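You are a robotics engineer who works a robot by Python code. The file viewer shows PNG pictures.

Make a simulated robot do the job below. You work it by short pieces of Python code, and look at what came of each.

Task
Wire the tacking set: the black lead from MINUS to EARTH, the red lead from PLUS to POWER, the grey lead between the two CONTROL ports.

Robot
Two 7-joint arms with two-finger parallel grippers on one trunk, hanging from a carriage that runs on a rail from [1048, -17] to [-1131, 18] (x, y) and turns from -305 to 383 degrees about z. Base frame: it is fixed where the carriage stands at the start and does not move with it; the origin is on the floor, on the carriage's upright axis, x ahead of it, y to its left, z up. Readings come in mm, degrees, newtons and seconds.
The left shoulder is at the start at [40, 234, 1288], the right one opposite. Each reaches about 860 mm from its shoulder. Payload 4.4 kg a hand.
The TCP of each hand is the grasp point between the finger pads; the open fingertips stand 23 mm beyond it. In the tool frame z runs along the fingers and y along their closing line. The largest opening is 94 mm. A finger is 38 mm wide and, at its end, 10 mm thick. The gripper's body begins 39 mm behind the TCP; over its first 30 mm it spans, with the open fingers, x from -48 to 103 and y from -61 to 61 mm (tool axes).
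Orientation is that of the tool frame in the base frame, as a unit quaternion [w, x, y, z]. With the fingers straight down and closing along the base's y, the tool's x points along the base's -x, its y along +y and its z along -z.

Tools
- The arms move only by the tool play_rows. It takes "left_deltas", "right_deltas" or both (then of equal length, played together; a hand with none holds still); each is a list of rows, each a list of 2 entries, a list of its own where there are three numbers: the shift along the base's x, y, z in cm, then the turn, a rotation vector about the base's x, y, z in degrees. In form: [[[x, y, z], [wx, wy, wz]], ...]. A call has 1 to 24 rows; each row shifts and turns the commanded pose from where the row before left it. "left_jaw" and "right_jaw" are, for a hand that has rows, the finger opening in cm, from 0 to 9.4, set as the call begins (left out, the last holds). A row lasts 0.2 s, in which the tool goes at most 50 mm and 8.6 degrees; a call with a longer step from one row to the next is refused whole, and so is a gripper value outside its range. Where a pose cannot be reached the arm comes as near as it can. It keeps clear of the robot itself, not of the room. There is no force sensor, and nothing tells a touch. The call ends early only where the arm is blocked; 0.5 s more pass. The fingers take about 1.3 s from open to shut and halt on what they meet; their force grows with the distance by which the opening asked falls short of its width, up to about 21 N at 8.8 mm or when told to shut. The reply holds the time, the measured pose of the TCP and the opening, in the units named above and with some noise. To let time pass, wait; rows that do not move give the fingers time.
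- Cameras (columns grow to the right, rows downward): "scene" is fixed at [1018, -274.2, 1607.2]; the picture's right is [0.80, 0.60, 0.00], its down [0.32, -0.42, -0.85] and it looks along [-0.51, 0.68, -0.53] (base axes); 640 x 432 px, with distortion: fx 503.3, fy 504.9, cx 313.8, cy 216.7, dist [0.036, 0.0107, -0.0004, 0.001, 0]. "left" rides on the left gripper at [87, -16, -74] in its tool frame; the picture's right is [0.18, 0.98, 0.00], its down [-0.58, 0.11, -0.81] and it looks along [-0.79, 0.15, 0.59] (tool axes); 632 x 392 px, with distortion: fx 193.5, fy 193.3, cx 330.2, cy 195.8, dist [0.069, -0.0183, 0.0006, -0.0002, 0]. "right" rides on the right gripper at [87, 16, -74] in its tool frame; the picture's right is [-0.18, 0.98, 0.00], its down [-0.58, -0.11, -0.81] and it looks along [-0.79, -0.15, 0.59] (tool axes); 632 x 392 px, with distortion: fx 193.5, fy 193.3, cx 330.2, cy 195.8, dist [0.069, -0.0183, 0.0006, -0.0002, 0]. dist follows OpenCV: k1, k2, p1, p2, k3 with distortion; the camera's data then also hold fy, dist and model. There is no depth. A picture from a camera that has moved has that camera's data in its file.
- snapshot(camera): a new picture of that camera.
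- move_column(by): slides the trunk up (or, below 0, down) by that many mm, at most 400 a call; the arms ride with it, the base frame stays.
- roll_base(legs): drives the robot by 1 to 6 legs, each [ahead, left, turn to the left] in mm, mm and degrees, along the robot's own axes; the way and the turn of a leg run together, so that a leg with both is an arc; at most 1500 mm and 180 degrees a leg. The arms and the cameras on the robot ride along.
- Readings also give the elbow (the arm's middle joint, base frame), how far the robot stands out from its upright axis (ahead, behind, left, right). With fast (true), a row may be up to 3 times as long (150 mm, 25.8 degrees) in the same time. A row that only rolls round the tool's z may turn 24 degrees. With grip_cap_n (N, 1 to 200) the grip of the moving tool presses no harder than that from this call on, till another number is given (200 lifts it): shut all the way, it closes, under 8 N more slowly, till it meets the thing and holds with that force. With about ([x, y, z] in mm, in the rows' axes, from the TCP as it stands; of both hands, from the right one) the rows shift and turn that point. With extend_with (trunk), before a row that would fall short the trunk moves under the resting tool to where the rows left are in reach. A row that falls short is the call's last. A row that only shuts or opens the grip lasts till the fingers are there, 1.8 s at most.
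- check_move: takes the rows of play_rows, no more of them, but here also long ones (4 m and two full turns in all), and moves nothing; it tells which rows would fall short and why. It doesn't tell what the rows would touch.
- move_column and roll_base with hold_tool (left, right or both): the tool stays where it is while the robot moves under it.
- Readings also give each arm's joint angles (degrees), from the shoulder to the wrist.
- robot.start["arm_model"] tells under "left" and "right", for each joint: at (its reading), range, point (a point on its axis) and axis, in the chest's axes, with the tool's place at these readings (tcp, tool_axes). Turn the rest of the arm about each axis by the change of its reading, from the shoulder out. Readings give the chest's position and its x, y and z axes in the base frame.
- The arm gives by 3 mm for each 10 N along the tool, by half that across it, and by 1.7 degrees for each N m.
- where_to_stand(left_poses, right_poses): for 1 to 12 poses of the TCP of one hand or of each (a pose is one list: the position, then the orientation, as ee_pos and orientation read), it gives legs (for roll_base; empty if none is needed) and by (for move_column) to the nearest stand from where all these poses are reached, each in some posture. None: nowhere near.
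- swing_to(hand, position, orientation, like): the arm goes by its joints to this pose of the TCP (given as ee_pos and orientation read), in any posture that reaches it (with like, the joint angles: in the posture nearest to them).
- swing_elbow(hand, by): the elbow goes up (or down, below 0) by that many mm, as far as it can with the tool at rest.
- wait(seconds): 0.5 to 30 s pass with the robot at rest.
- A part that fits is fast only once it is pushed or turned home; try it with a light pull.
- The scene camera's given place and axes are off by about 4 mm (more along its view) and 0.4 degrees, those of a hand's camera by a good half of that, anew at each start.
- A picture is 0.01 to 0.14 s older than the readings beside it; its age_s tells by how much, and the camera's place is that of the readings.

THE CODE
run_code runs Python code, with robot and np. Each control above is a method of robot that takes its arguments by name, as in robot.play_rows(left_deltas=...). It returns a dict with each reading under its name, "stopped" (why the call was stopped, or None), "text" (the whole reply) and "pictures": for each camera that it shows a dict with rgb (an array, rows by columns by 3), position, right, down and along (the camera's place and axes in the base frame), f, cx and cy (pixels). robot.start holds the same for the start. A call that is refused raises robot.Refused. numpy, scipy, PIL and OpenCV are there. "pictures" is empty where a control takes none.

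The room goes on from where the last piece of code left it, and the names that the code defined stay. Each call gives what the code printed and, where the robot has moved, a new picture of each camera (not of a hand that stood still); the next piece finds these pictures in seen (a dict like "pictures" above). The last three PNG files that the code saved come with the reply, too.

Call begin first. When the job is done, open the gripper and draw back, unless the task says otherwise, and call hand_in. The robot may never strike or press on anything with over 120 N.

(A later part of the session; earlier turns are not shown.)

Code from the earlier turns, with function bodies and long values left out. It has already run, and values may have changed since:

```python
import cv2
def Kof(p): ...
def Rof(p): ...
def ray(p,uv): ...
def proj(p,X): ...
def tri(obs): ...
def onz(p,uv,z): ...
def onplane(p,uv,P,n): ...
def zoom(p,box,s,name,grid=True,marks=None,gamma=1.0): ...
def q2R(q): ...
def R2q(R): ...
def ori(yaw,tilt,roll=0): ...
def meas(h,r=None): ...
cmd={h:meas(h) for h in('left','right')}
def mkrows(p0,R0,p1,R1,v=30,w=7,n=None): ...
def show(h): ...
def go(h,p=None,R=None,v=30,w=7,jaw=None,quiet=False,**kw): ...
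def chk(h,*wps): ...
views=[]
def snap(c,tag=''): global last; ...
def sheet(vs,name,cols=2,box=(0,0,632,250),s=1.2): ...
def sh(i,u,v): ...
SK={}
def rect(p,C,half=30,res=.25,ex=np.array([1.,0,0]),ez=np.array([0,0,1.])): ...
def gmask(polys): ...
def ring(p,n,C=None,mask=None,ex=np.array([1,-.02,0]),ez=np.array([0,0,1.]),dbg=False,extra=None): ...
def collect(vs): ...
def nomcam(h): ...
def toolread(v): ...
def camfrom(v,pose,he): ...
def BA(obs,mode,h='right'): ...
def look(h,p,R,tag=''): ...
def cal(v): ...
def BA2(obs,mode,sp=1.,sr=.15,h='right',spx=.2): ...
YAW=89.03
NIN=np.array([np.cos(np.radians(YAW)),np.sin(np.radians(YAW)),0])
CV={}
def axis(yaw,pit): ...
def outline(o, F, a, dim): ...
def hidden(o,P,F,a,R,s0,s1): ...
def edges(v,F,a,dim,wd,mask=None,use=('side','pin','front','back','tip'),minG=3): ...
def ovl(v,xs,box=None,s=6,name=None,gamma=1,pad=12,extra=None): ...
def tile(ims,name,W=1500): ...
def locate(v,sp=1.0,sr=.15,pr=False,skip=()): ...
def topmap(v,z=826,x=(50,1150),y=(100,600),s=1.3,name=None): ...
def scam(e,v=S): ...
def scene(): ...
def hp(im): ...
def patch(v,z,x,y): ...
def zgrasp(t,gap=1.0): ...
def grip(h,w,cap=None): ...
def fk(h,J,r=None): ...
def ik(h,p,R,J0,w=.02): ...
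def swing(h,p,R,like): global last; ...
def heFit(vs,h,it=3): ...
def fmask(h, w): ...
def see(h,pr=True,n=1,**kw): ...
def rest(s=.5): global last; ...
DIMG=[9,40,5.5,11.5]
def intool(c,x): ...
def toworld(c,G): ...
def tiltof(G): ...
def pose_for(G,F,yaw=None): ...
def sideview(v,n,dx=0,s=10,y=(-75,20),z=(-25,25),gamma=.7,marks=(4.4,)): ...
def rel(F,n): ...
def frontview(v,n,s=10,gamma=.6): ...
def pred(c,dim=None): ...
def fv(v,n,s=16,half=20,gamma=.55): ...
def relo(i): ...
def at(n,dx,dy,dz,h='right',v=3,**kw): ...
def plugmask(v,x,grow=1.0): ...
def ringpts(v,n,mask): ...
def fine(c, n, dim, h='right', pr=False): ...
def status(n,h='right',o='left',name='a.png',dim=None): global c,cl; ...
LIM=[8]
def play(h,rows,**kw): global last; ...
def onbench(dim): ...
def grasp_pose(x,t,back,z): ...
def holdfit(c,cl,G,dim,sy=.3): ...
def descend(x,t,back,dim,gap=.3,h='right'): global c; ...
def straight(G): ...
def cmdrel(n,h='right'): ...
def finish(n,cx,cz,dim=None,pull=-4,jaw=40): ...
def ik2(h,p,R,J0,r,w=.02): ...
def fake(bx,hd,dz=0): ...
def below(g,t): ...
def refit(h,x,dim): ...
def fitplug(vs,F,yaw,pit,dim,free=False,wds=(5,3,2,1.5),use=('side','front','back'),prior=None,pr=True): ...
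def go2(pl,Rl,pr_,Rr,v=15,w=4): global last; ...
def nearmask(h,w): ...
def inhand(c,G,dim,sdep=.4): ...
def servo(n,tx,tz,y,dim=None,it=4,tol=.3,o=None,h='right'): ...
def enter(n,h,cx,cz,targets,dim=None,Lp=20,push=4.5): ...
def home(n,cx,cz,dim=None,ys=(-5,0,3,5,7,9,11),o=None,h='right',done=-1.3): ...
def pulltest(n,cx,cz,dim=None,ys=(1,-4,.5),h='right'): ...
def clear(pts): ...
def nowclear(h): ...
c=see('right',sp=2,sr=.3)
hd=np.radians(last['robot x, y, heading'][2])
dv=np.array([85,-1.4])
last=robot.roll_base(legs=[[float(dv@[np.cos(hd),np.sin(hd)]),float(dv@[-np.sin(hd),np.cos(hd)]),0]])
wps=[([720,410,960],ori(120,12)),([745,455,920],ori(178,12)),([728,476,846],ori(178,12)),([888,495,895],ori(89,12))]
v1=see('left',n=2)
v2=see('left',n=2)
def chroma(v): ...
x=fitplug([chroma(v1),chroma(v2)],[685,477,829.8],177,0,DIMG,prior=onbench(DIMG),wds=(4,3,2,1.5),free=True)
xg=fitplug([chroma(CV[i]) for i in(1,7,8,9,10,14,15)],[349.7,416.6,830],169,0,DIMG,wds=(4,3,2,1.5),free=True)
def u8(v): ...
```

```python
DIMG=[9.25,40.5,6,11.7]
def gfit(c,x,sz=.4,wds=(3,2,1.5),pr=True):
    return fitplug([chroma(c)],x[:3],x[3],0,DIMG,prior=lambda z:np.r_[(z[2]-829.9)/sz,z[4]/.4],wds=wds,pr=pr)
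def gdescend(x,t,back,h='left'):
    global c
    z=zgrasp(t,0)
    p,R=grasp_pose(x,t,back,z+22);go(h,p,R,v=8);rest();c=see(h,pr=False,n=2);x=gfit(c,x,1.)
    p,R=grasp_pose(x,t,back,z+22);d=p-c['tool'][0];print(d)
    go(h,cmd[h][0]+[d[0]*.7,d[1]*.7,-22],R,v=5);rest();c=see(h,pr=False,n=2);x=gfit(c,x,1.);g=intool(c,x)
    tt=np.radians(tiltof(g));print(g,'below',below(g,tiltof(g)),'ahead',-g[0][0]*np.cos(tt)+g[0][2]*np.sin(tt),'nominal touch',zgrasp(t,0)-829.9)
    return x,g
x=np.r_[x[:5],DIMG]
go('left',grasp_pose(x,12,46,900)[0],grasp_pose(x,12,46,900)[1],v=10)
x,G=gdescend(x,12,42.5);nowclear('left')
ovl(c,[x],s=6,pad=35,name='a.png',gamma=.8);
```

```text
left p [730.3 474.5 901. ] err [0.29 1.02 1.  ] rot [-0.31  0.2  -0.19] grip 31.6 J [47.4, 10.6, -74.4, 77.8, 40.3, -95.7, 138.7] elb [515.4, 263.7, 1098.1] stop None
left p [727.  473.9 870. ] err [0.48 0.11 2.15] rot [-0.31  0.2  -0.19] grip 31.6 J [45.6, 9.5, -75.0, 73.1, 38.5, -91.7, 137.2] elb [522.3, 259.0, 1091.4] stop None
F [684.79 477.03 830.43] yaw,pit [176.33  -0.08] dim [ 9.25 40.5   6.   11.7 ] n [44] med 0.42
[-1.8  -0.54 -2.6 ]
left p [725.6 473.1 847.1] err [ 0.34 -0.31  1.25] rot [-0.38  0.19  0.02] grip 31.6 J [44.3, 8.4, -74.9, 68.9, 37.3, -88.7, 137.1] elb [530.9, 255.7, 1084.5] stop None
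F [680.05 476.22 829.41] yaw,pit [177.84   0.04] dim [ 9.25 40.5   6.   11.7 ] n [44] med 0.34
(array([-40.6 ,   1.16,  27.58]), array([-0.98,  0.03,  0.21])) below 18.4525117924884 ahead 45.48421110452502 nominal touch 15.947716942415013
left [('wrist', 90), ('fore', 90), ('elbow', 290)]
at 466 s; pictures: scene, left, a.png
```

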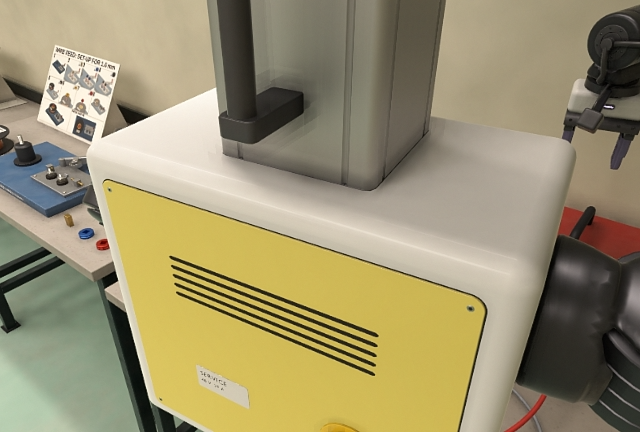

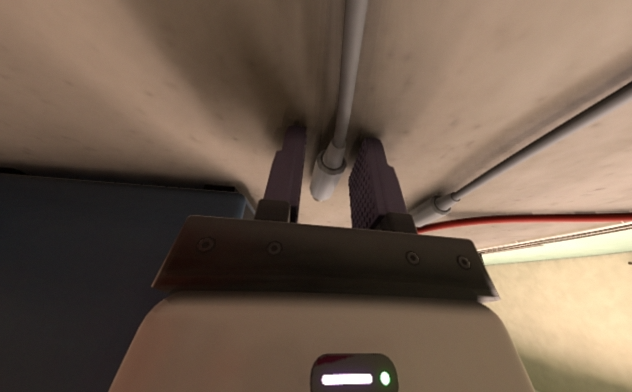

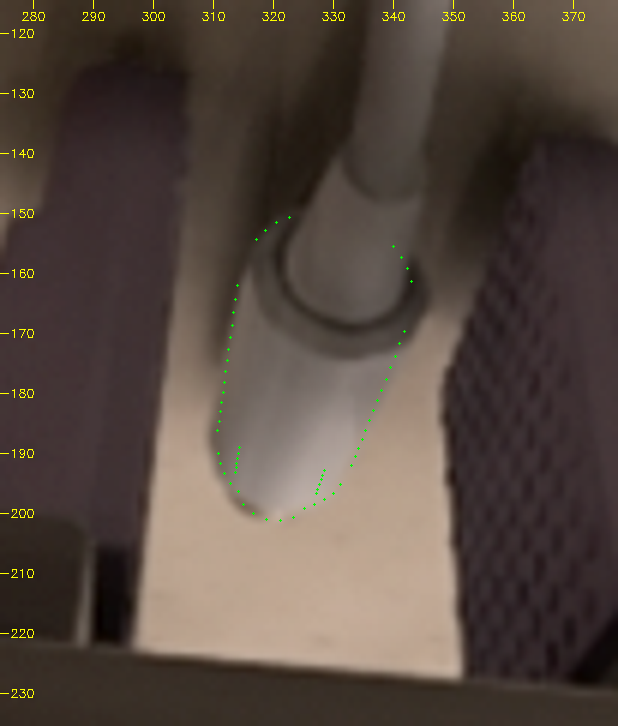

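```python
def shift(a,b,box):
    x0,y0,x1,y1=box;A=cv2.cvtColor(a['rgb'].astype(np.uint8),cv2.COLOR_RGB2GRAY).astype(np.float32)[y0:y1,x0:x1];B_=cv2.cvtColor(b['rgb'].astype(np.uint8),cv2.COLOR_RGB2GRAY).astype(np.float32)[y0:y1,x0:x1]
    W=np.eye(2,3,dtype=np.float32);cc,W=cv2.findTransformECC(A,B_,W,cv2.MOTION_TRANSLATION,(3,100,1e-6),None,3);return W[:,2]
prev=c
for k in range(3):
    go('left',cmd['left'][0]+[0,0,-1],v=1,quiet=True);rest();c=see('left',pr=False,n=2);s_=shift(prev,c,(308,135,348,208));print(cmd['left'][0][2],s_);prev=c
def mixed(v):
    q=dict(v);im=v['rgb'].astype(float)+4;g=np.log(im[...,0]/im[...,2])*250;l=np.log(im.mean(2))*45
    q['rgb']=np.dstack([g,l,l*0]);return q
def cfit(c,G0,t,bel,mask=None,sb=.2,sl=5,ly=0,syaw=.7,wds=(3,2,1.5)):
    v=mixed(c)
    if mask is not None: v['mask']=mask
    F,yw,pt=toworld(c,G0)
    def prior(z):
        g=intool(c,z);return np.r_[(below(g,t)-bel)/sb,(tiltof(g)-t)/.2,np.degrees(g[1][1])/syaw,(g[0][1]-ly)/sl]
    x=fitplug([v],F,yw,pt,DIMG,wds=wds,prior=prior);g=intool(c,x);tt=np.radians(t)
    print(g[0],'yaw',np.degrees(g[1][1]).round(2),'ahead',round(-g[0][0]*np.cos(tt)+g[0][2]*np.sin(tt),1),'below',round(below(g,t),2));return x,g
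def mkG(t,ahead,bel,y=0): t=np.radians(t);return np.array([-ahead*np.cos(t)+bel*np.sin(t),y,ahead*np.sin(t)+bel*np.cos(t)]),np.array([-np.cos(t),0,np.sin(t)])
x,G=cfit(c,mkG(11.8,41,16.6,.5),11.8,16.6)
ovl(c,[x],box=(295,130,360,212),s=10,name='a.png',gamma=.7);
```

```text
844.847716942415 [0.14 0.1 ]
843.847716942415 [0.24 0.05]
842.847716942415 [-0.02 -0.03]
F [683.69 477.27 831.35] yaw,pit [175.82   0.25] dim [ 9.25 40.5   6.   11.7 ] n [44] med 0.15
[-37.54   0.15  24.81] yaw -0.37 ahead 41.8 below 16.61
at 469 s; pictures: scene, a.png
```

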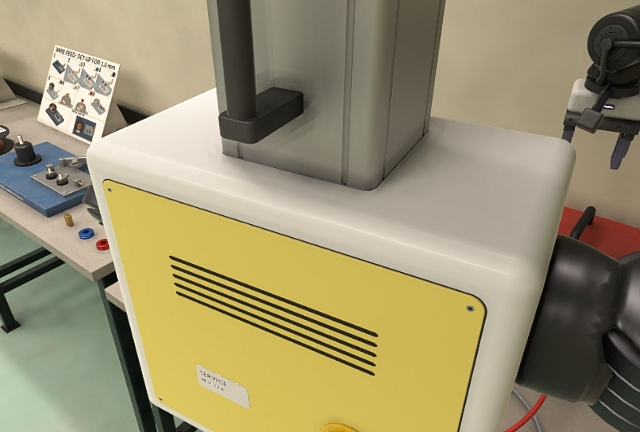

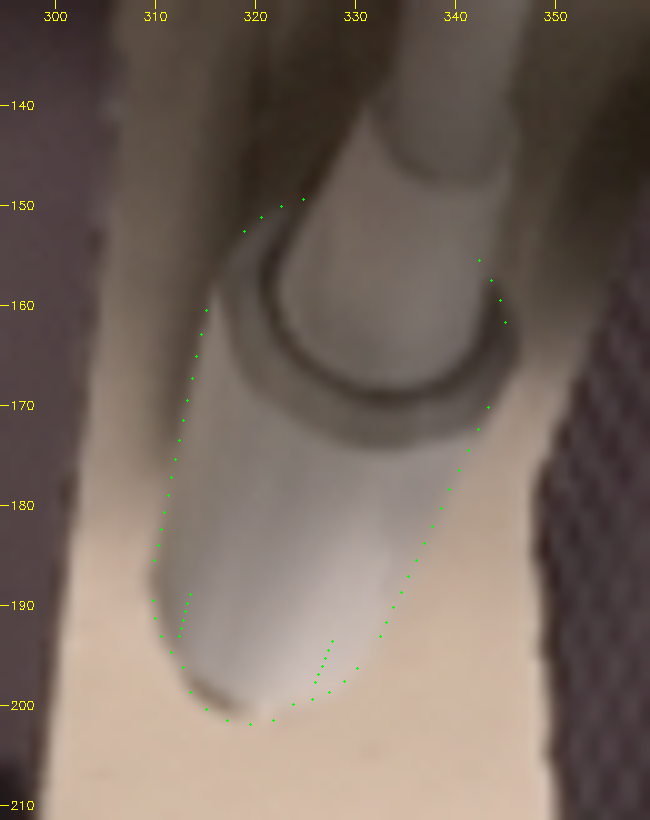

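```python
go('left',[*cmd['left'][0][:2],846.0],v=1.5,quiet=True)
grip('left',0,200);rest(1);c0=see('left',pr=False,n=2)
go('left',cmd['left'][0]+[0,0,6],v=1.5);rest(1);print(last['left_grip_width'])
if last['left_grip_width']>15:
    go('left',cmd['left'][0]+[0,-10,25],v=4);rest(1)
c=see('left',pr=False,n=2);BG=(295,130,360,212)
tile([ovl(c0,[pred(c0,DIMG)],box=BG,s=9,gamma=.7),ovl(c,[pred(c,DIMG)],box=BG,s=9,gamma=.7)],'a.png')
```

```text
grip 18.0
left p [726.3 473.5 852.6] err [1.04 0.09 0.6 ] rot [-0.39  0.19 -0.09] grip 18.0 J [45.1, 9.0, -75.8, 70.3, 38.5, -89.3, 138.0] elb [529.0, 255.0, 1088.8] stop None
18.0
left p [726.1 463.4 879.2] err [ 0.84 -0.01  2.2 ] rot [-0.39  0.19 -0.09] grip 18.0 J [45.4, 11.0, -74.9, 76.9, 38.9, -93.7, 140.0] elb [514.5, 252.4, 1092.1] stop None
at 477 s; pictures: scene, left, a.png
```

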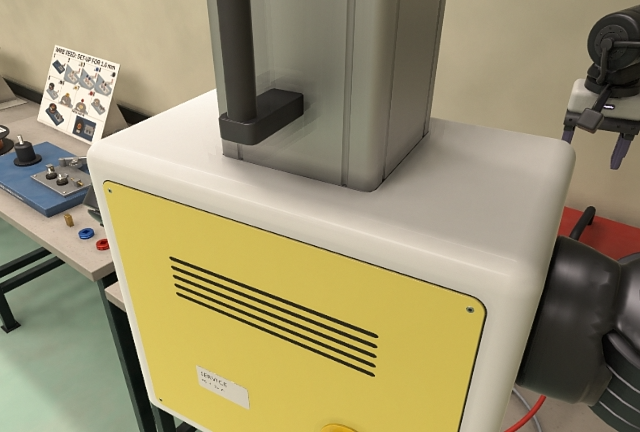

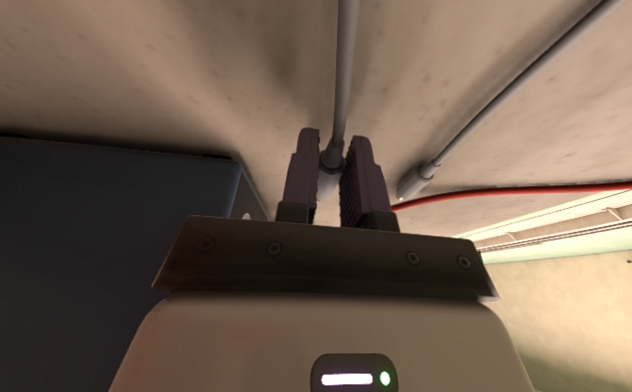

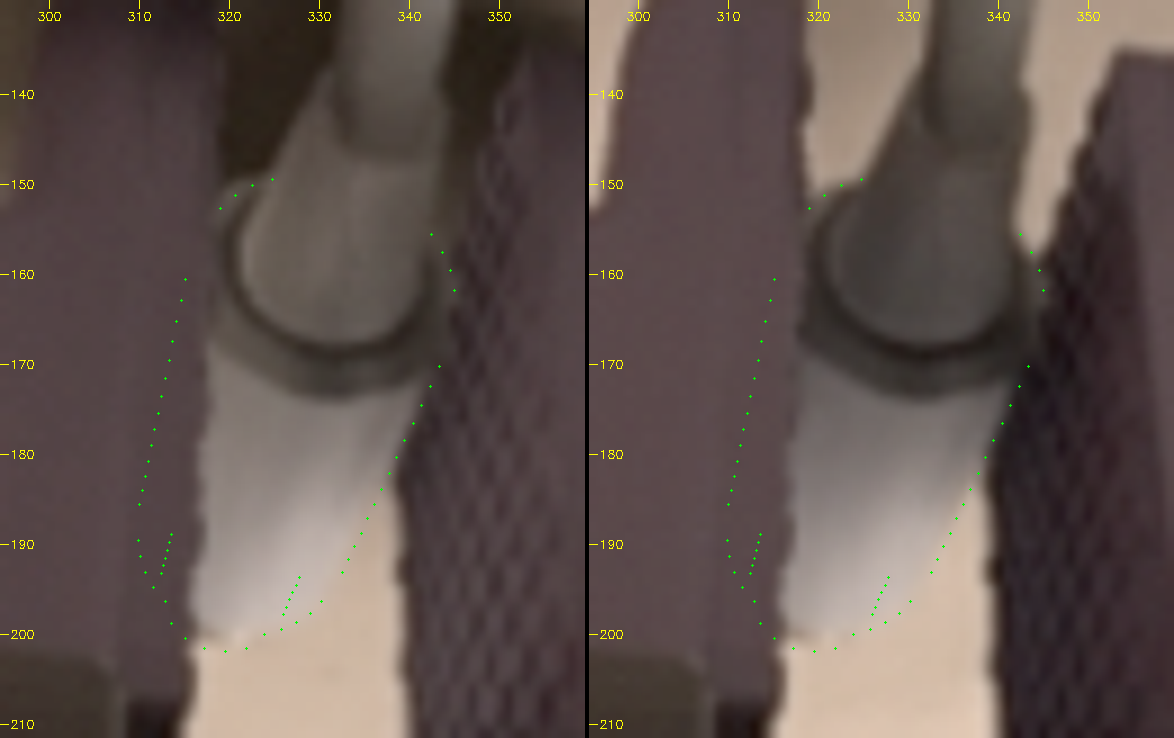

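```python
G=mkG(11.8,41.8,17.1,.2)
go('left',[770,435,905],ori(140,12),v=10,w=4);assert last['left_grip_width']>15
va=see('left')
go('left',[850,440,910],ori(105,12),v=10,w=4);assert last['left_grip_width']>15
go('left',*pose_for(G,SK['fctl']-NIN*35),v=8,w=4);nowclear('left')
rest();c=see('left',n=3)
tile([topmap(va,z=828,x=(520,950),y=(250,540),s=1.6),ovl(c,[pred(c,DIMG)],box=(295,130,360,225),s=8,gamma=.7)],'a.png')
```

```text
left p [771.7 435.3 906.9] err [1.7 0.3 1.9] rot [ 0.01  0.34 -0.2 ] grip 18.0 J [49.1, 11.6, -83.6, 88.2, 39.3, -91.9, 117.1] elb [510.2, 264.7, 1108.8] stop None
223 tool [771.97 436.59 907.76] corr [0. 0. 0. 0. 0. 0.] [] cost 0.0
left p [852.  442.1 912.7] err [2.  2.1 2.7] rot [0.34 0.18 0.05] grip 18.0 J [54.2, 3.5, -91.3, 83.1, 42.2, -82.9, 90.3] elb [557.2, 293.1, 1127.1] stop None
left p [889.6 461.2 897.7] err [2.52 1.73 0.32] rot [ 0.13  0.03 -0.09] grip 18.0 J [55.2, -2.4, -93.1, 72.9, 45.1, -75.4, 72.5] elb [595.9, 298.5, 1132.8] stop None
left [('wrist', 104), ('fore', 104), ('elbow', 255)]
224 tool [889.37 461.97 898.36] corr [ 0.93  0.05  0.84  0.02 -0.03 -0.02] ['plus', 'ctl', 'pow'] cost 0.9
at 484 s; pictures: scene, left, a.png
```

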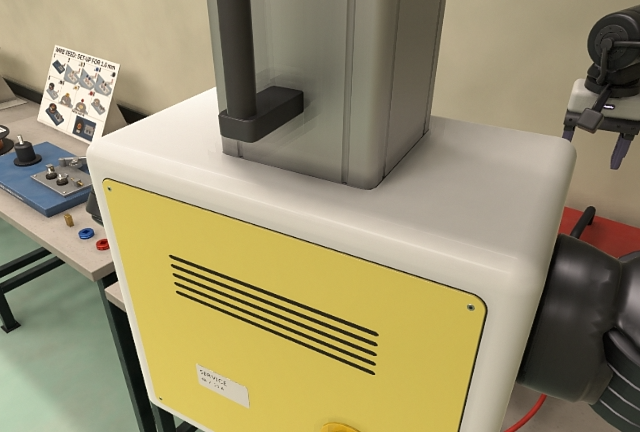

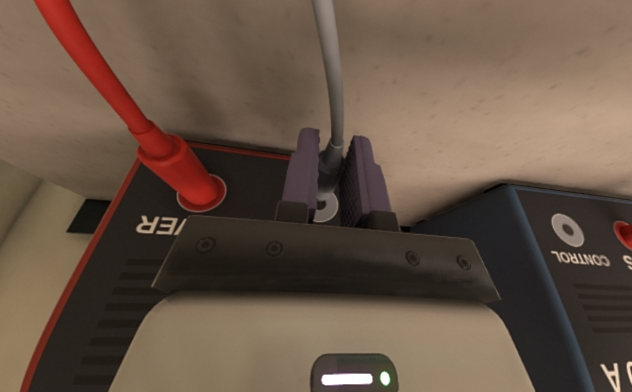

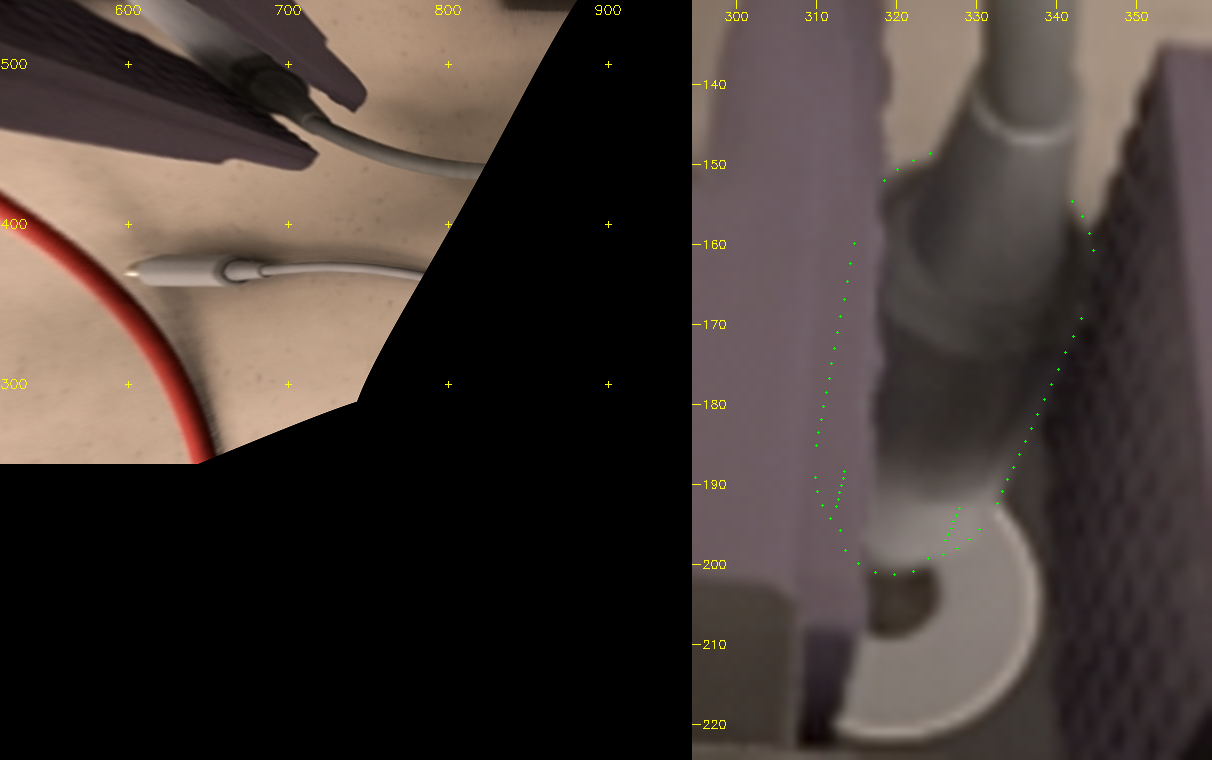

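```python
k=cmdrel('fctl','left');at('fctl',-1.8,-22,-.6,h='left',v=4)
cx,cz=servo('fctl',0,0,-17,h='left',dim=DIMG,it=3)
ok,cx,cz=enter('fctl','left',cx,cz,[(0,0),(0,.6),(0,-.6),(.7,0),(-.7,0)],dim=DIMG,Lp=12.5,push=3)
tile([frontview(c,'fctl'),ovl(c,[pred(c,DIMG)],box=(295,130,360,225),s=6,gamma=.7)],'a.png')
```

```text
F rel [  0.55 -16.08   0.4 ] yaw 89.08 pit 0.15 ['ctl', 'pow', 16] | cmd [ -1.8 -17.   -0.6] grip 18.0
F rel [ -0.07 -15.83   0.92] yaw 89.07 pit 0.2 ['ctl', 'pow', 16] | cmd [ -2.13 -17.    -0.84] grip 18.0
F rel [  0.31 -16.4   -0.07] yaw 89.07 pit 0.18 ['ctl', 'pow', 16] | cmd [ -2.09 -17.    -1.4 ] grip 18.0
F rel [-0.14 -9.78  0.35] yaw 89.06 pit 0.02 ['ctl', 'pow', 15] | cmd [-2.28 -9.5  -1.35] grip 18.0
IN
at 494 s; pictures: scene, left, a.png
```

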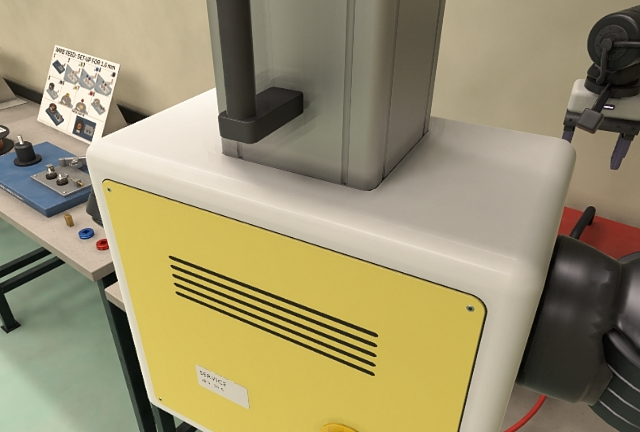

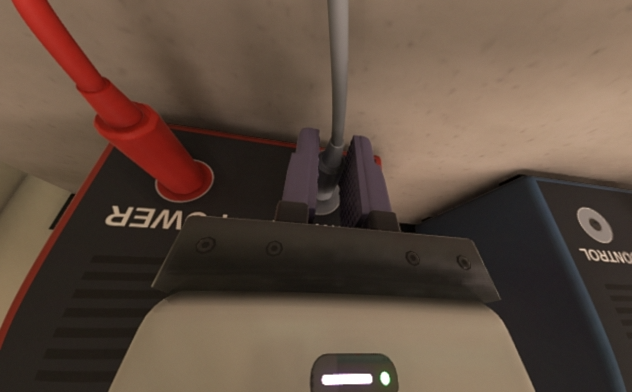

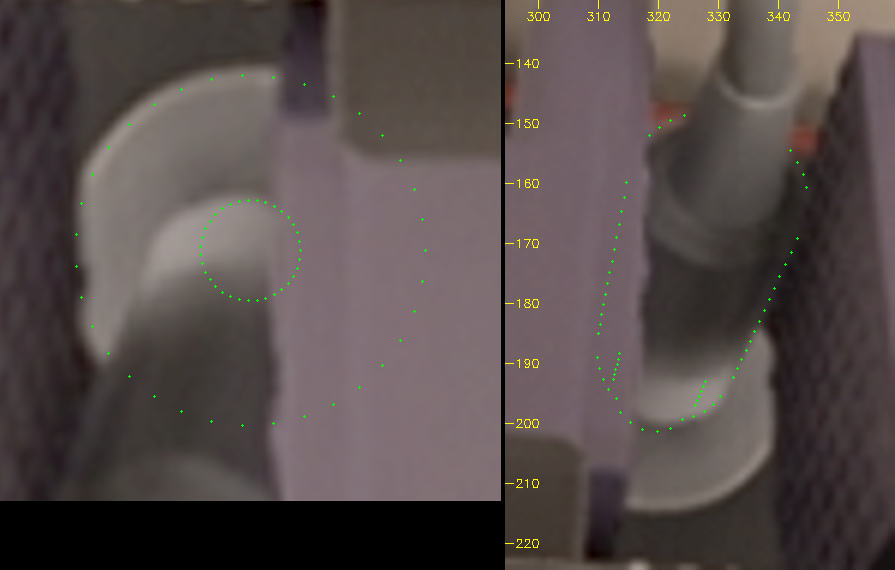

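```python
cref=c
def gpush(n,cx,cz,ys,stop=None,h='left'):
    LIM[0]=18
    try:
        for y in ys:
            at(n,cx,y,cz,v=1.5,h=h);d,i1=status(n,name=None,dim=DIMG,o=None,h=h)
            s_=shift(cref,c,(322,138,342,178) if h=='left' else (310,140,335,180));print('   slip px',s_)
            if np.abs(s_).max()>.8 or (stop and stop(y,d)): break
    finally: LIM[0]=8
    tile([frontview(c,n),ovl(c,[pred(c,DIMG)],box=(295,130,360,225),s=6,gamma=.7)],'a.png');return d
d=gpush('fctl',cx,cz,(-7,-4.5,-2),stop=lambda y,d:y-d[1]>3.5)
```

```text
F rel [-0.13 -8.26  0.3 ] yaw 89.15 pit 0.07 ['ctl', 'pow', 15] | cmd [-2.28 -7.   -1.35] grip 18.0
   slip px [-0.09 -0.22]
F rel [-0.22 -6.39  0.36] yaw 89.14 pit 0.02 ['ctl', 'pow', 15] | cmd [-2.28 -4.5  -1.35] grip 18.0
   slip px [ 0.08 -0.31]
F rel [-0.09 -5.21  0.37] yaw 89.16 pit -0.14 ['ctl', 'pow', 14] | cmd [-2.28 -2.   -1.35] grip 18.0
   slip px [-0.03 -0.3 ]
at 497 s; pictures: scene, left, a.png
```

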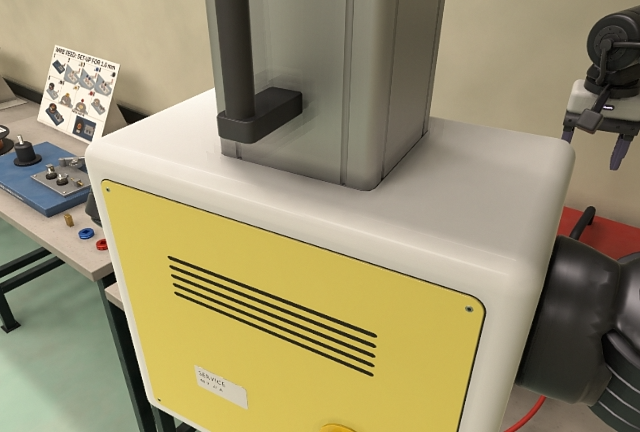

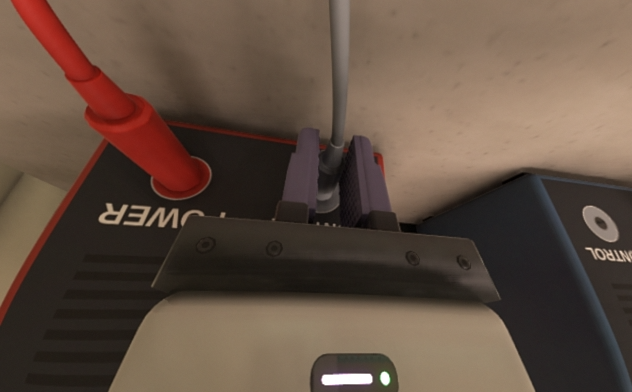

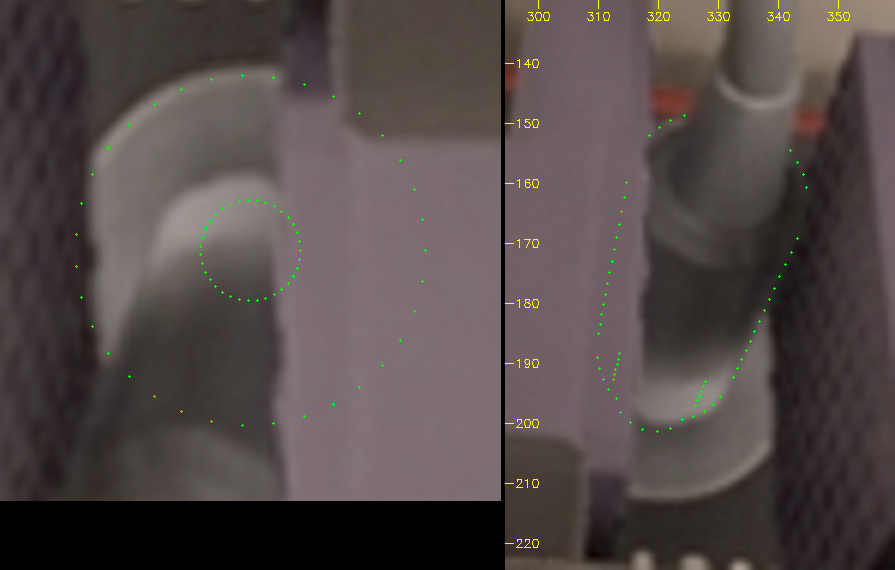

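```python
d=gpush('fctl',cx,cz,(0,2,4,6,8),stop=lambda y,d:d[1]>-.8)
```

```text
F rel [-0.2  -4.82  0.36] yaw 89.03 pit -0.18 ['ctl', 'pow', 14] | cmd [-2.28 -0.   -1.35] grip 18.0
   slip px [-0.01 -0.3 ]
F rel [-0.13 -1.16  0.36] yaw 89.12 pit 0.03 ['ctl', 'pow', 13] | cmd [-2.28  2.   -1.35] grip 18.0
   slip px [-0.17  0.09]
F rel [-0.21 -0.3   0.35] yaw 89.07 pit -0.18 ['ctl', 'pow', 14] | cmd [-2.28  4.   -1.35] grip 18.0
   slip px [-0.18  0.04]
at 500 s; pictures: scene, left, a.png
```

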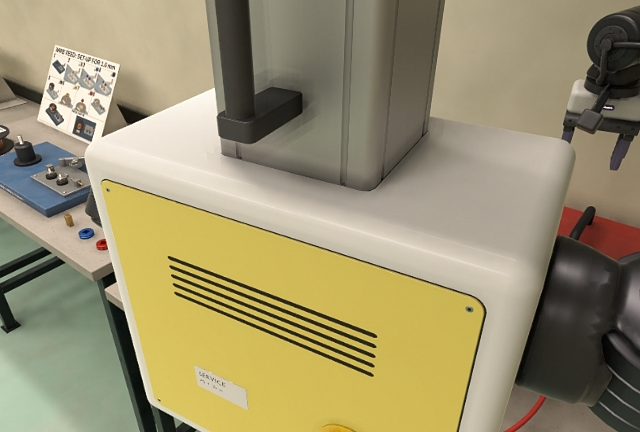

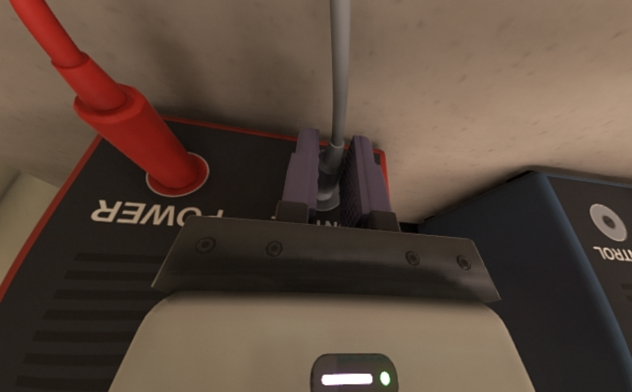

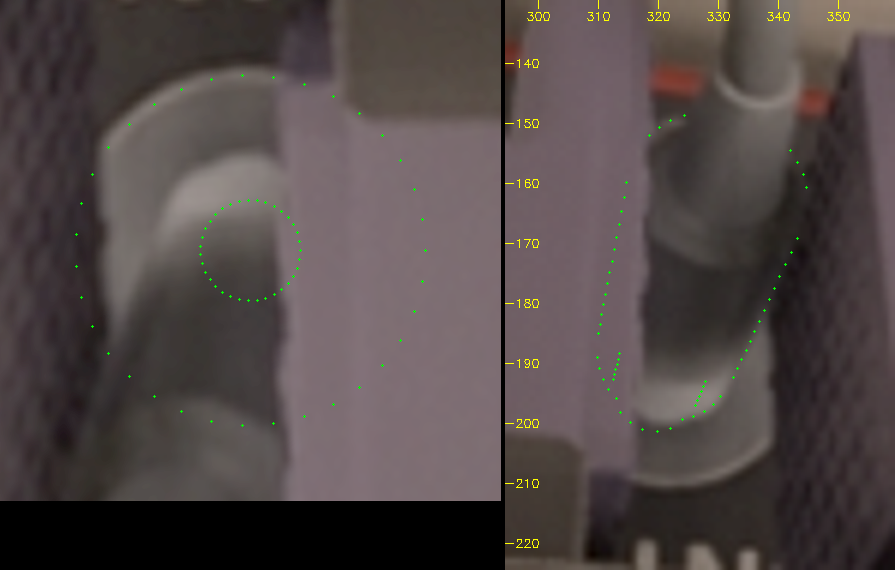

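```python
d=gpush('fctl',cx,cz,(6.5,0,-3.8,-.8))
if d[1]>-1.2:
    grip('left',34);go('left',cmd['left'][0]+[0,-16,42],v=8)
    rest();c=see('left',n=3);a0=ovl(c,[np.r_[SK['fctl'],YAW,0,DIMG]],s=6,pad=22,gamma=.7)
    go('left',[800,400,980],ori(100,5),v=20,jaw=50);go('left',[730,330,1010],ori(105,-12))
    rest();c=see('left');tile([a0,topmap(c,z=828,x=(450,1050),y=(150,540),s=1.6)],'a.png')
```

```text
F rel [-0.11 -0.17  0.18] yaw 89.17 pit -0.23 ['ctl', 'pow', 14] | cmd [-2.28  6.5  -1.35] grip 18.0
   slip px [ 0.18 -0.11]
F rel [-0.1  -0.18  0.15] yaw 89.0 pit -0.09 ['ctl', 'pow', 14] | cmd [-2.28 -0.   -1.35] grip 18.0
   slip px [-0.14 -0.16]
F rel [-0.22 -0.33  0.18] yaw 88.9 pit 0.22 ['ctl', 'pow', 13] | cmd [-2.28 -3.8  -1.35] grip 18.0
   slip px [-0.25  0.27]
F rel [-0.24 -0.39  0.2 ] yaw 88.88 pit 0.19 ['ctl', 'pow', 13] | cmd [-2.28 -0.8  -1.35] grip 18.0
   slip px [-0.28  0.22]
grip 33.5
left p [886.  478.5 938.3] err [0.61 0.8  0.28] rot [ 0.13  0.03 -0.09] grip 33.5 J [59.3, -1.9, -91.5, 75.2, 48.8, -78.2, 71.8] elb [592.3, 313.6, 1155.2] stop None
239 tool [887.43 478.74 939.65] corr [ 0.18  0.09 -0.54 -0.01  0.02  0.07] ['plus', 'ctl', 'fctl', 'pow'] cost 0.6
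left p [800.7 398.7 979.9] err [ 0.7 -1.3 -0.1] rot [ 0.29 -0.   -0.01] grip 49.8 J [58.2, 14.1, -87.7, 102.3, 53.5, -90.8, 88.7] elb [486.2, 294.1, 1154.4] stop None
left p [ 730.8  329.1 1011.1] err [ 0.8 -0.9  1.1] rot [ 0.31 -0.09  0.13] grip 49.8 J [54.7, 26.8, -80.8, 115.3, 70.3, -95.7, 92.0] elb [413.7, 253.9, 1150.6] stop None
240 tool [ 732.21  329.71 1010.87] corr [ 0.36 -0.13 -0.24 -0.03  0.01 -0.03] ['fctl', 'pow'] cost 0.3
at 513 s; pictures: scene, left, a.png
```

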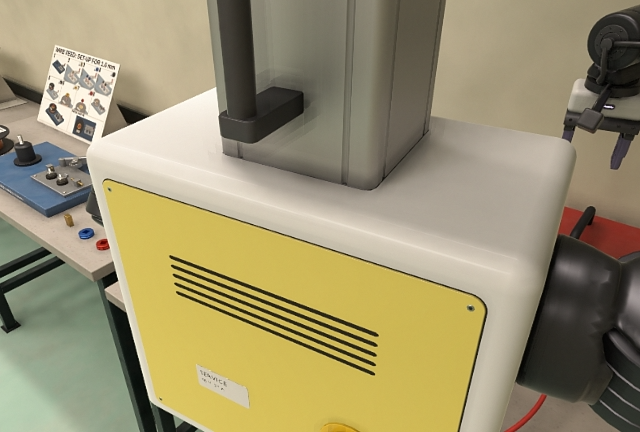

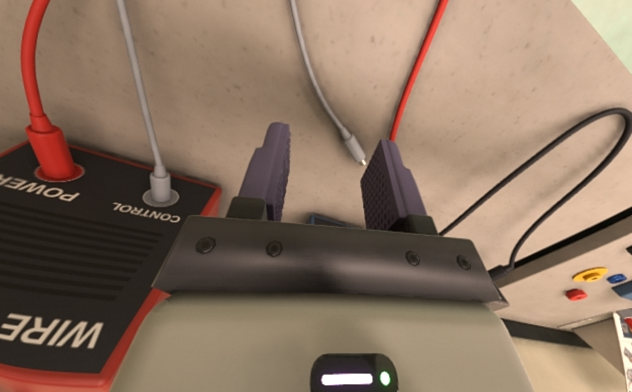

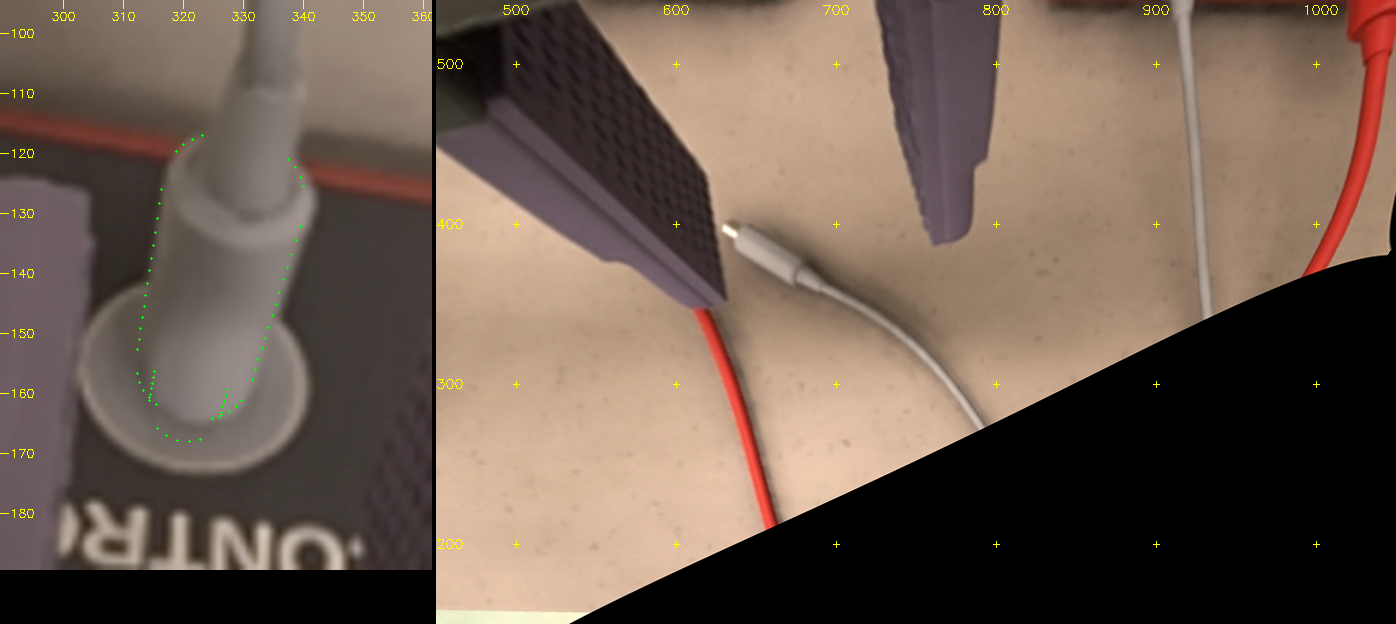

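```python
c0=c
go('left',[700,330,940],ori(105,8),jaw=32);rest();v1=see('left',n=2)
x=fitplug([mixed(v1),mixed(c0)],[642,391,829.9],149,0,DIMG,prior=lambda z:np.r_[(z[2]-829.9)/.4,z[4]/.4],wds=(6,4,3,2,1.5))
a0=ovl(v1,[x],s=6,pad=12)
go('left',*grasp_pose(x,12,48,900),v=10);rest();v2=see('left',n=2)
x=fitplug([mixed(v1),mixed(v2)],x[:3],x[3],0,DIMG,prior=lambda z:np.r_[(z[2]-829.9)/.4,z[4]/.4],wds=(4,3,2,1.5))
tile([a0,ovl(v2,[x],s=6,pad=20)],'a.png')
```

```text
left p [701.2 330.  939.5] err [ 1.2  0.  -0.5] rot [ 0.33  0.14 -0.  ] grip 31.8 J [50.5, 31.0, -90.6, 118.0, 41.8, -88.3, 94.8] elb [393.2, 225.2, 1135.0] stop None
241 tool [702.54 330.1  940.29] corr [ 0.6  -0.15  0.37  0.03 -0.04 -0.06] ['fctl'] cost 0.4
F [642.7  390.81 829.87] yaw,pit [147.69  -0.02] dim [ 9.25 40.5   6.   11.7 ] n [41, 46] med 0.28
left p [683.4 365.1 903.8] err [ 0.13 -0.06  3.8 ] rot [0.06 0.16 0.22] grip 31.8 J [43.4, 27.1, -82.7, 105.9, 36.7, -94.3, 126.6] elb [419.6, 210.2, 1101.8] stop None
242 tool [682.85 367.51 903.18] corr [0. 0. 0. 0. 0. 0.] [] cost 0.0
F [641.43 390.9  829.92] yaw,pit [148.8    0.01] dim [ 9.25 40.5   6.   11.7 ] n [38, 43] med 0.34
at 517 s; pictures: scene, left, a.png
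```

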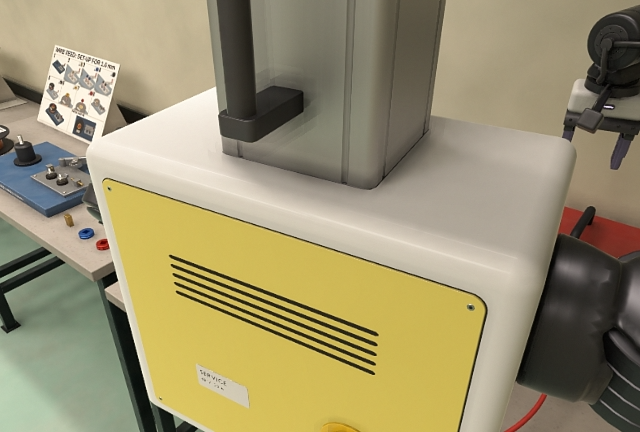

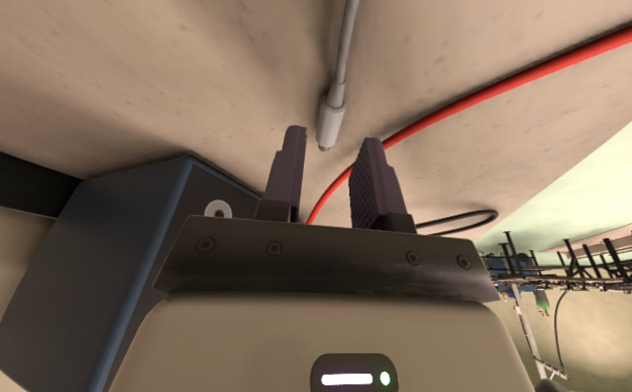

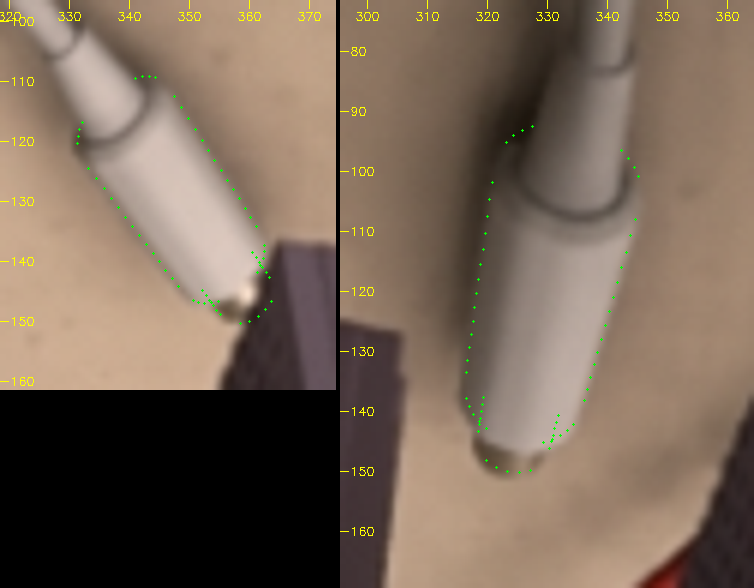

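```python
go('left',*grasp_pose(x,12,42.5,866),v=8);rest()
go('left',*grasp_pose(x,12,42.5,847),v=5);rest();prev=see('left',pr=False,n=2)
for k in range(5):
    go('left',cmd['left'][0]+[0,0,-1.3],v=1.3,quiet=True);rest();c=see('left',pr=False,n=2);s_=shift(prev,c,(308,135,348,208));print(cmd['left'][0][2],s_);prev=c
    if k>0 and s_[1]<.35 and ps_<.35: break
    ps_=s_[1]
x,G=cfit(c,mkG(11.9,42,16.6,.2),11.9,16.6,wds=(5,3,2,1.5))
ovl(c,[x],box=(295,130,360,212),s=8,name='a.png',gamma=.7);
```

```text
left p [677.8 370.3 866.9] err [0.01 1.42 0.9 ] rot [-0.05  0.3  -0.07] grip 31.8 J [41.2, 26.4, -83.2, 100.7, 34.4, -90.0, 125.4] elb [424.8, 200.8, 1087.7] stop None
left p [677.8 369.1 847.4] err [0.01 0.22 0.4 ] rot [-0.02  0.4   0.07] grip 31.8 J [39.9, 25.7, -83.6, 97.7, 33.1, -87.6, 124.7] elb [426.3, 197.2, 1083.0] stop None
845.6999999999999 [-0.05  1.16]
844.4 [1.43 0.61]
843.1 [0.23 0.7 ]
841.8000000000001 [0.06 0.07]
840.5000000000001 [-0.03  0.04]
F [643.1  389.51 831.18] yaw,pit [148.88   0.09] dim [ 9.25 40.5   6.   11.7 ] n [45] med 0.27
[-37.44   1.69  24.78] yaw 0.18 ahead 41.7 below 16.53
at 525 s; pictures: scene, left, a.png
```

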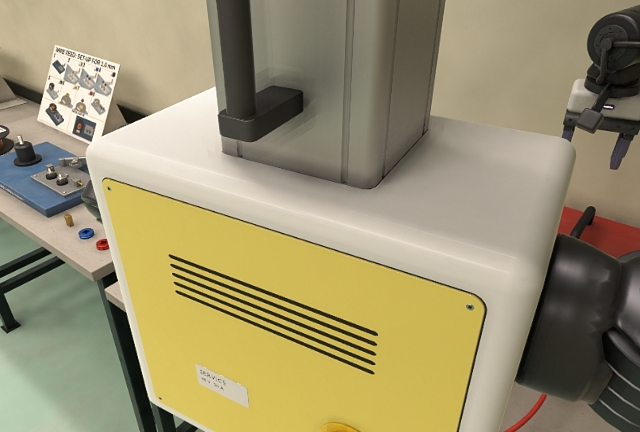

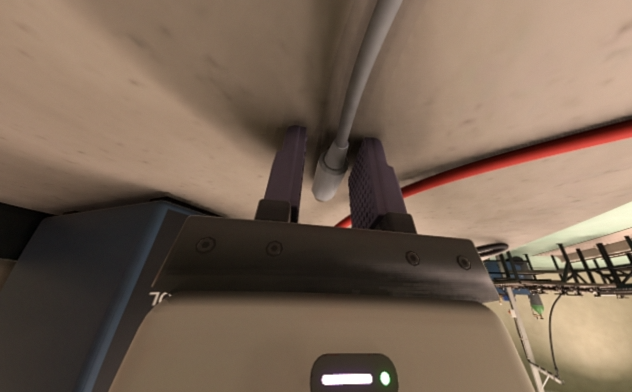

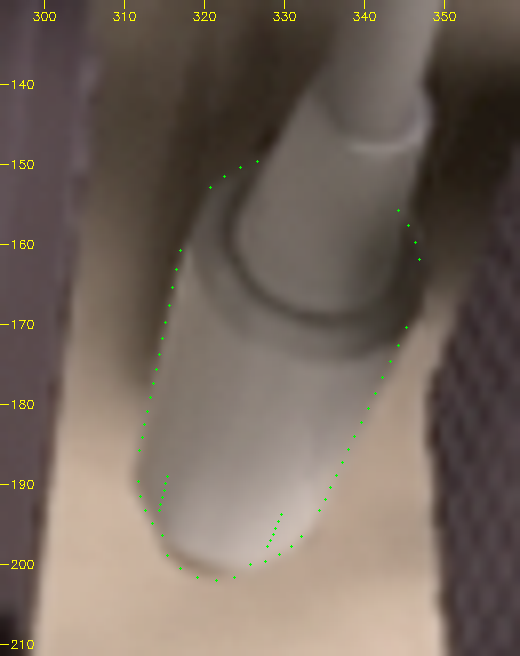

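```python
go('left',[*cmd['left'][0][:2],843.8],v=1.5,quiet=True)
grip('left',0,200);rest(1)
go('left',cmd['left'][0]+[0,0,8],v=1.5);rest(1);assert last['left_grip_width']>15
go('left',cmd['left'][0]+[0,5,55],v=5);assert last['left_grip_width']>15
G=mkG(11.8,41.7,17.1,.2)
go('left',[640,420,912],ori(110,12),v=10,w=4);assert last['left_grip_width']>15
go('left',*pose_for(G,SK['ctl']-NIN*35),v=8,w=4);nowclear('left')
rest();c=see('left',n=3)
print('shift against the previous plug',shift(cref,c,(322,150,342,178)))
tile([ovl(c,[pred(c,DIMG)],box=(295,130,360,225),s=8,gamma=.7),ovl(locate(views[224]),[pred(locate(views[224]),DIMG)],box=(295,130,360,225),s=8,gamma=.7)],'a.png')
```

```text
grip 17.8
left p [678.4 369.2 854.2] err [0.61 0.32 2.4 ] rot [-0.01  0.04 -0.06] grip 17.8 J [40.7, 26.0, -83.9, 98.7, 33.8, -88.0, 125.1] elb [428.8, 196.8, 1082.9] stop None
left p [677.7 372.9 909. ] err [-0.09 -0.98  2.2 ] rot [0.03 0.15 0.05] grip 17.8 J [44.0, 27.5, -81.5, 105.9, 37.7, -94.7, 126.2] elb [418.9, 211.7, 1100.2] stop None
left p [640.1 418.5 913.4] err [ 0.1 -1.5  1.4] rot [ 0.08  0.14 -0.18] grip 17.8 J [52.3, 33.3, -87.5, 103.0, 42.5, -78.7, 85.9] elb [381.3, 223.8, 1146.3] stop None
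left p [611.9 463.8 899. ] err [-0.6  -0.46  1.6 ] rot [0.3  0.16 0.17] grip 17.8 J [56.5, 34.1, -90.7, 93.8, 49.2, -66.8, 58.7] elb [374.4, 233.8, 1166.1] stop None
left [('wrist', 112), ('fore', 112), ('elbow', 329)]
249 tool [612.72 464.92 899.01] corr [ 0.83  0.64 -0.49 -0.01 -0.04 -0.07] ['minus'] cost 0.8
shift against the previous plug [0.5  0.64]
at 539 s; pictures: scene, left, a.png
```

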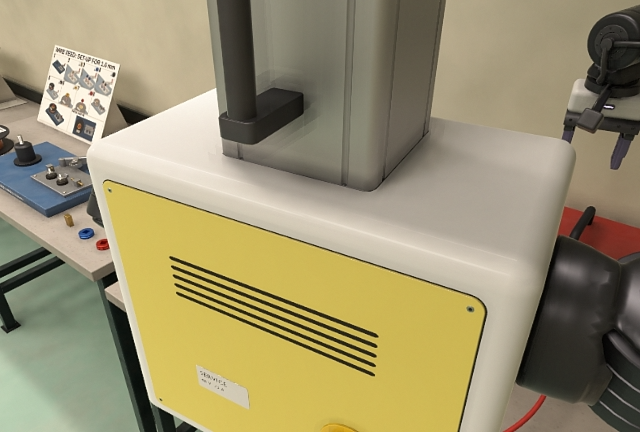

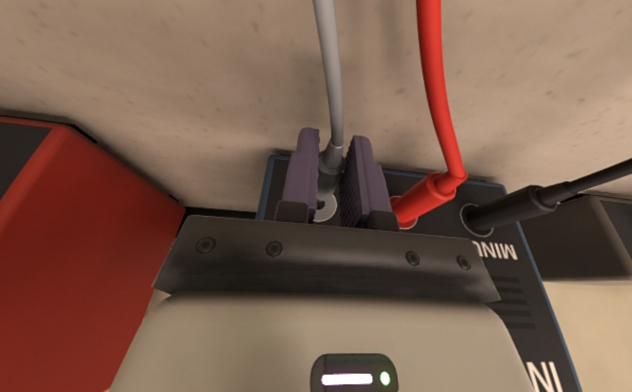

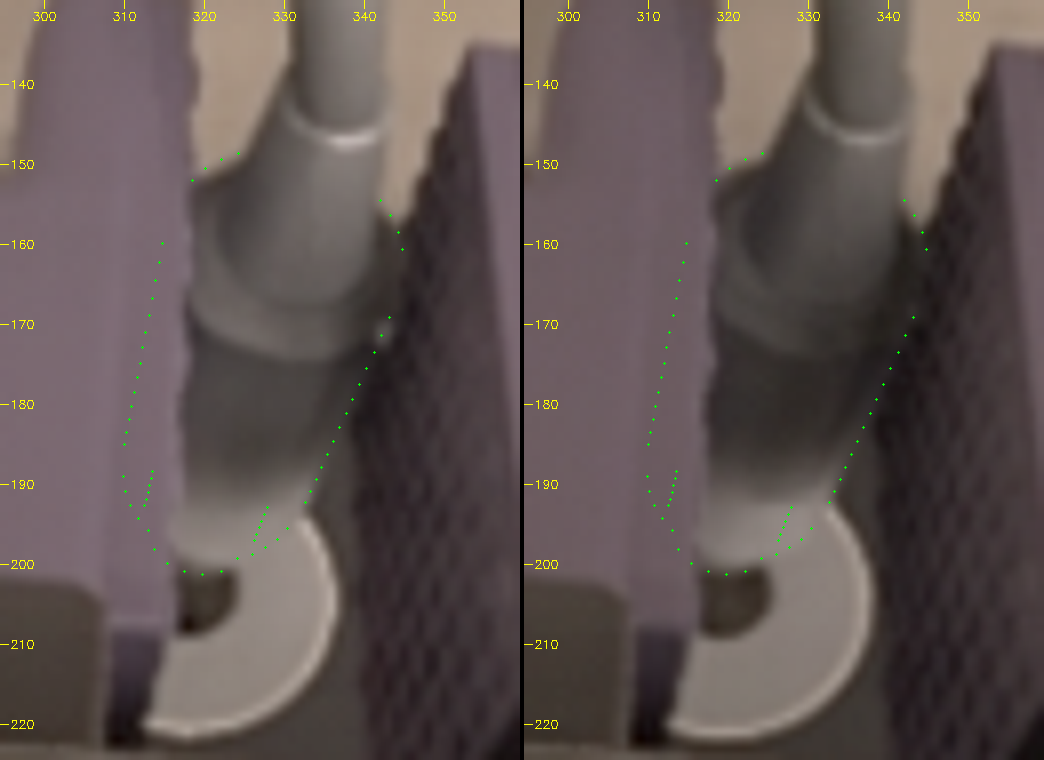

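```python
at('ctl',0,-22,-1.2,h='left',v=4)
cx,cz=servo('ctl',-.15,.3,-17,h='left',dim=DIMG,it=3)
cref=c
ok,cx,cz=enter('ctl','left',cx,cz,[(-.15,.3),(-.15,.3),(-.15,.9),(-.15,-.3),(.5,.3),(-.8,.3)],dim=DIMG,Lp=12,push=4)
tile([frontview(c,'ctl'),ovl(c,[pred(c,DIMG)],box=(295,130,360,225),s=6,gamma=.7)],'a.png')
```

```text
F rel [  1.58 -17.11  -0.04] yaw 89.19 pit 0.37 ['minus', 16] | cmd [  0.  -17.   -1.2] grip 17.8
F rel [  0.96 -17.15   0.65] yaw 89.22 pit 0.28 ['minus', 15] | cmd [ -1.04 -17.    -1.  ] grip 17.8
F rel [ -0.29 -16.97   0.3 ] yaw 89.25 pit 0.3 ['minus', 16] | cmd [ -1.7 -17.   -1.2] grip 17.8
F rel [ -0.53 -10.07  -0.15] yaw 89.18 pit 0.21 ['minus', 15] | cmd [-1.7 -8.  -1.2] grip 17.8
F rel [-0.26 -9.51  0.32] yaw 89.3 pit 0.09 ['minus', 15] | cmd [-1.32 -8.   -0.75] grip 17.8
F rel [-0.39 -9.22  0.56] yaw 89.29 pit 0.08 ['minus', 15] | cmd [-1.27 -8.   -0.16] grip 17.8
IN
at 554 s; pictures: scene, left, a.png
```

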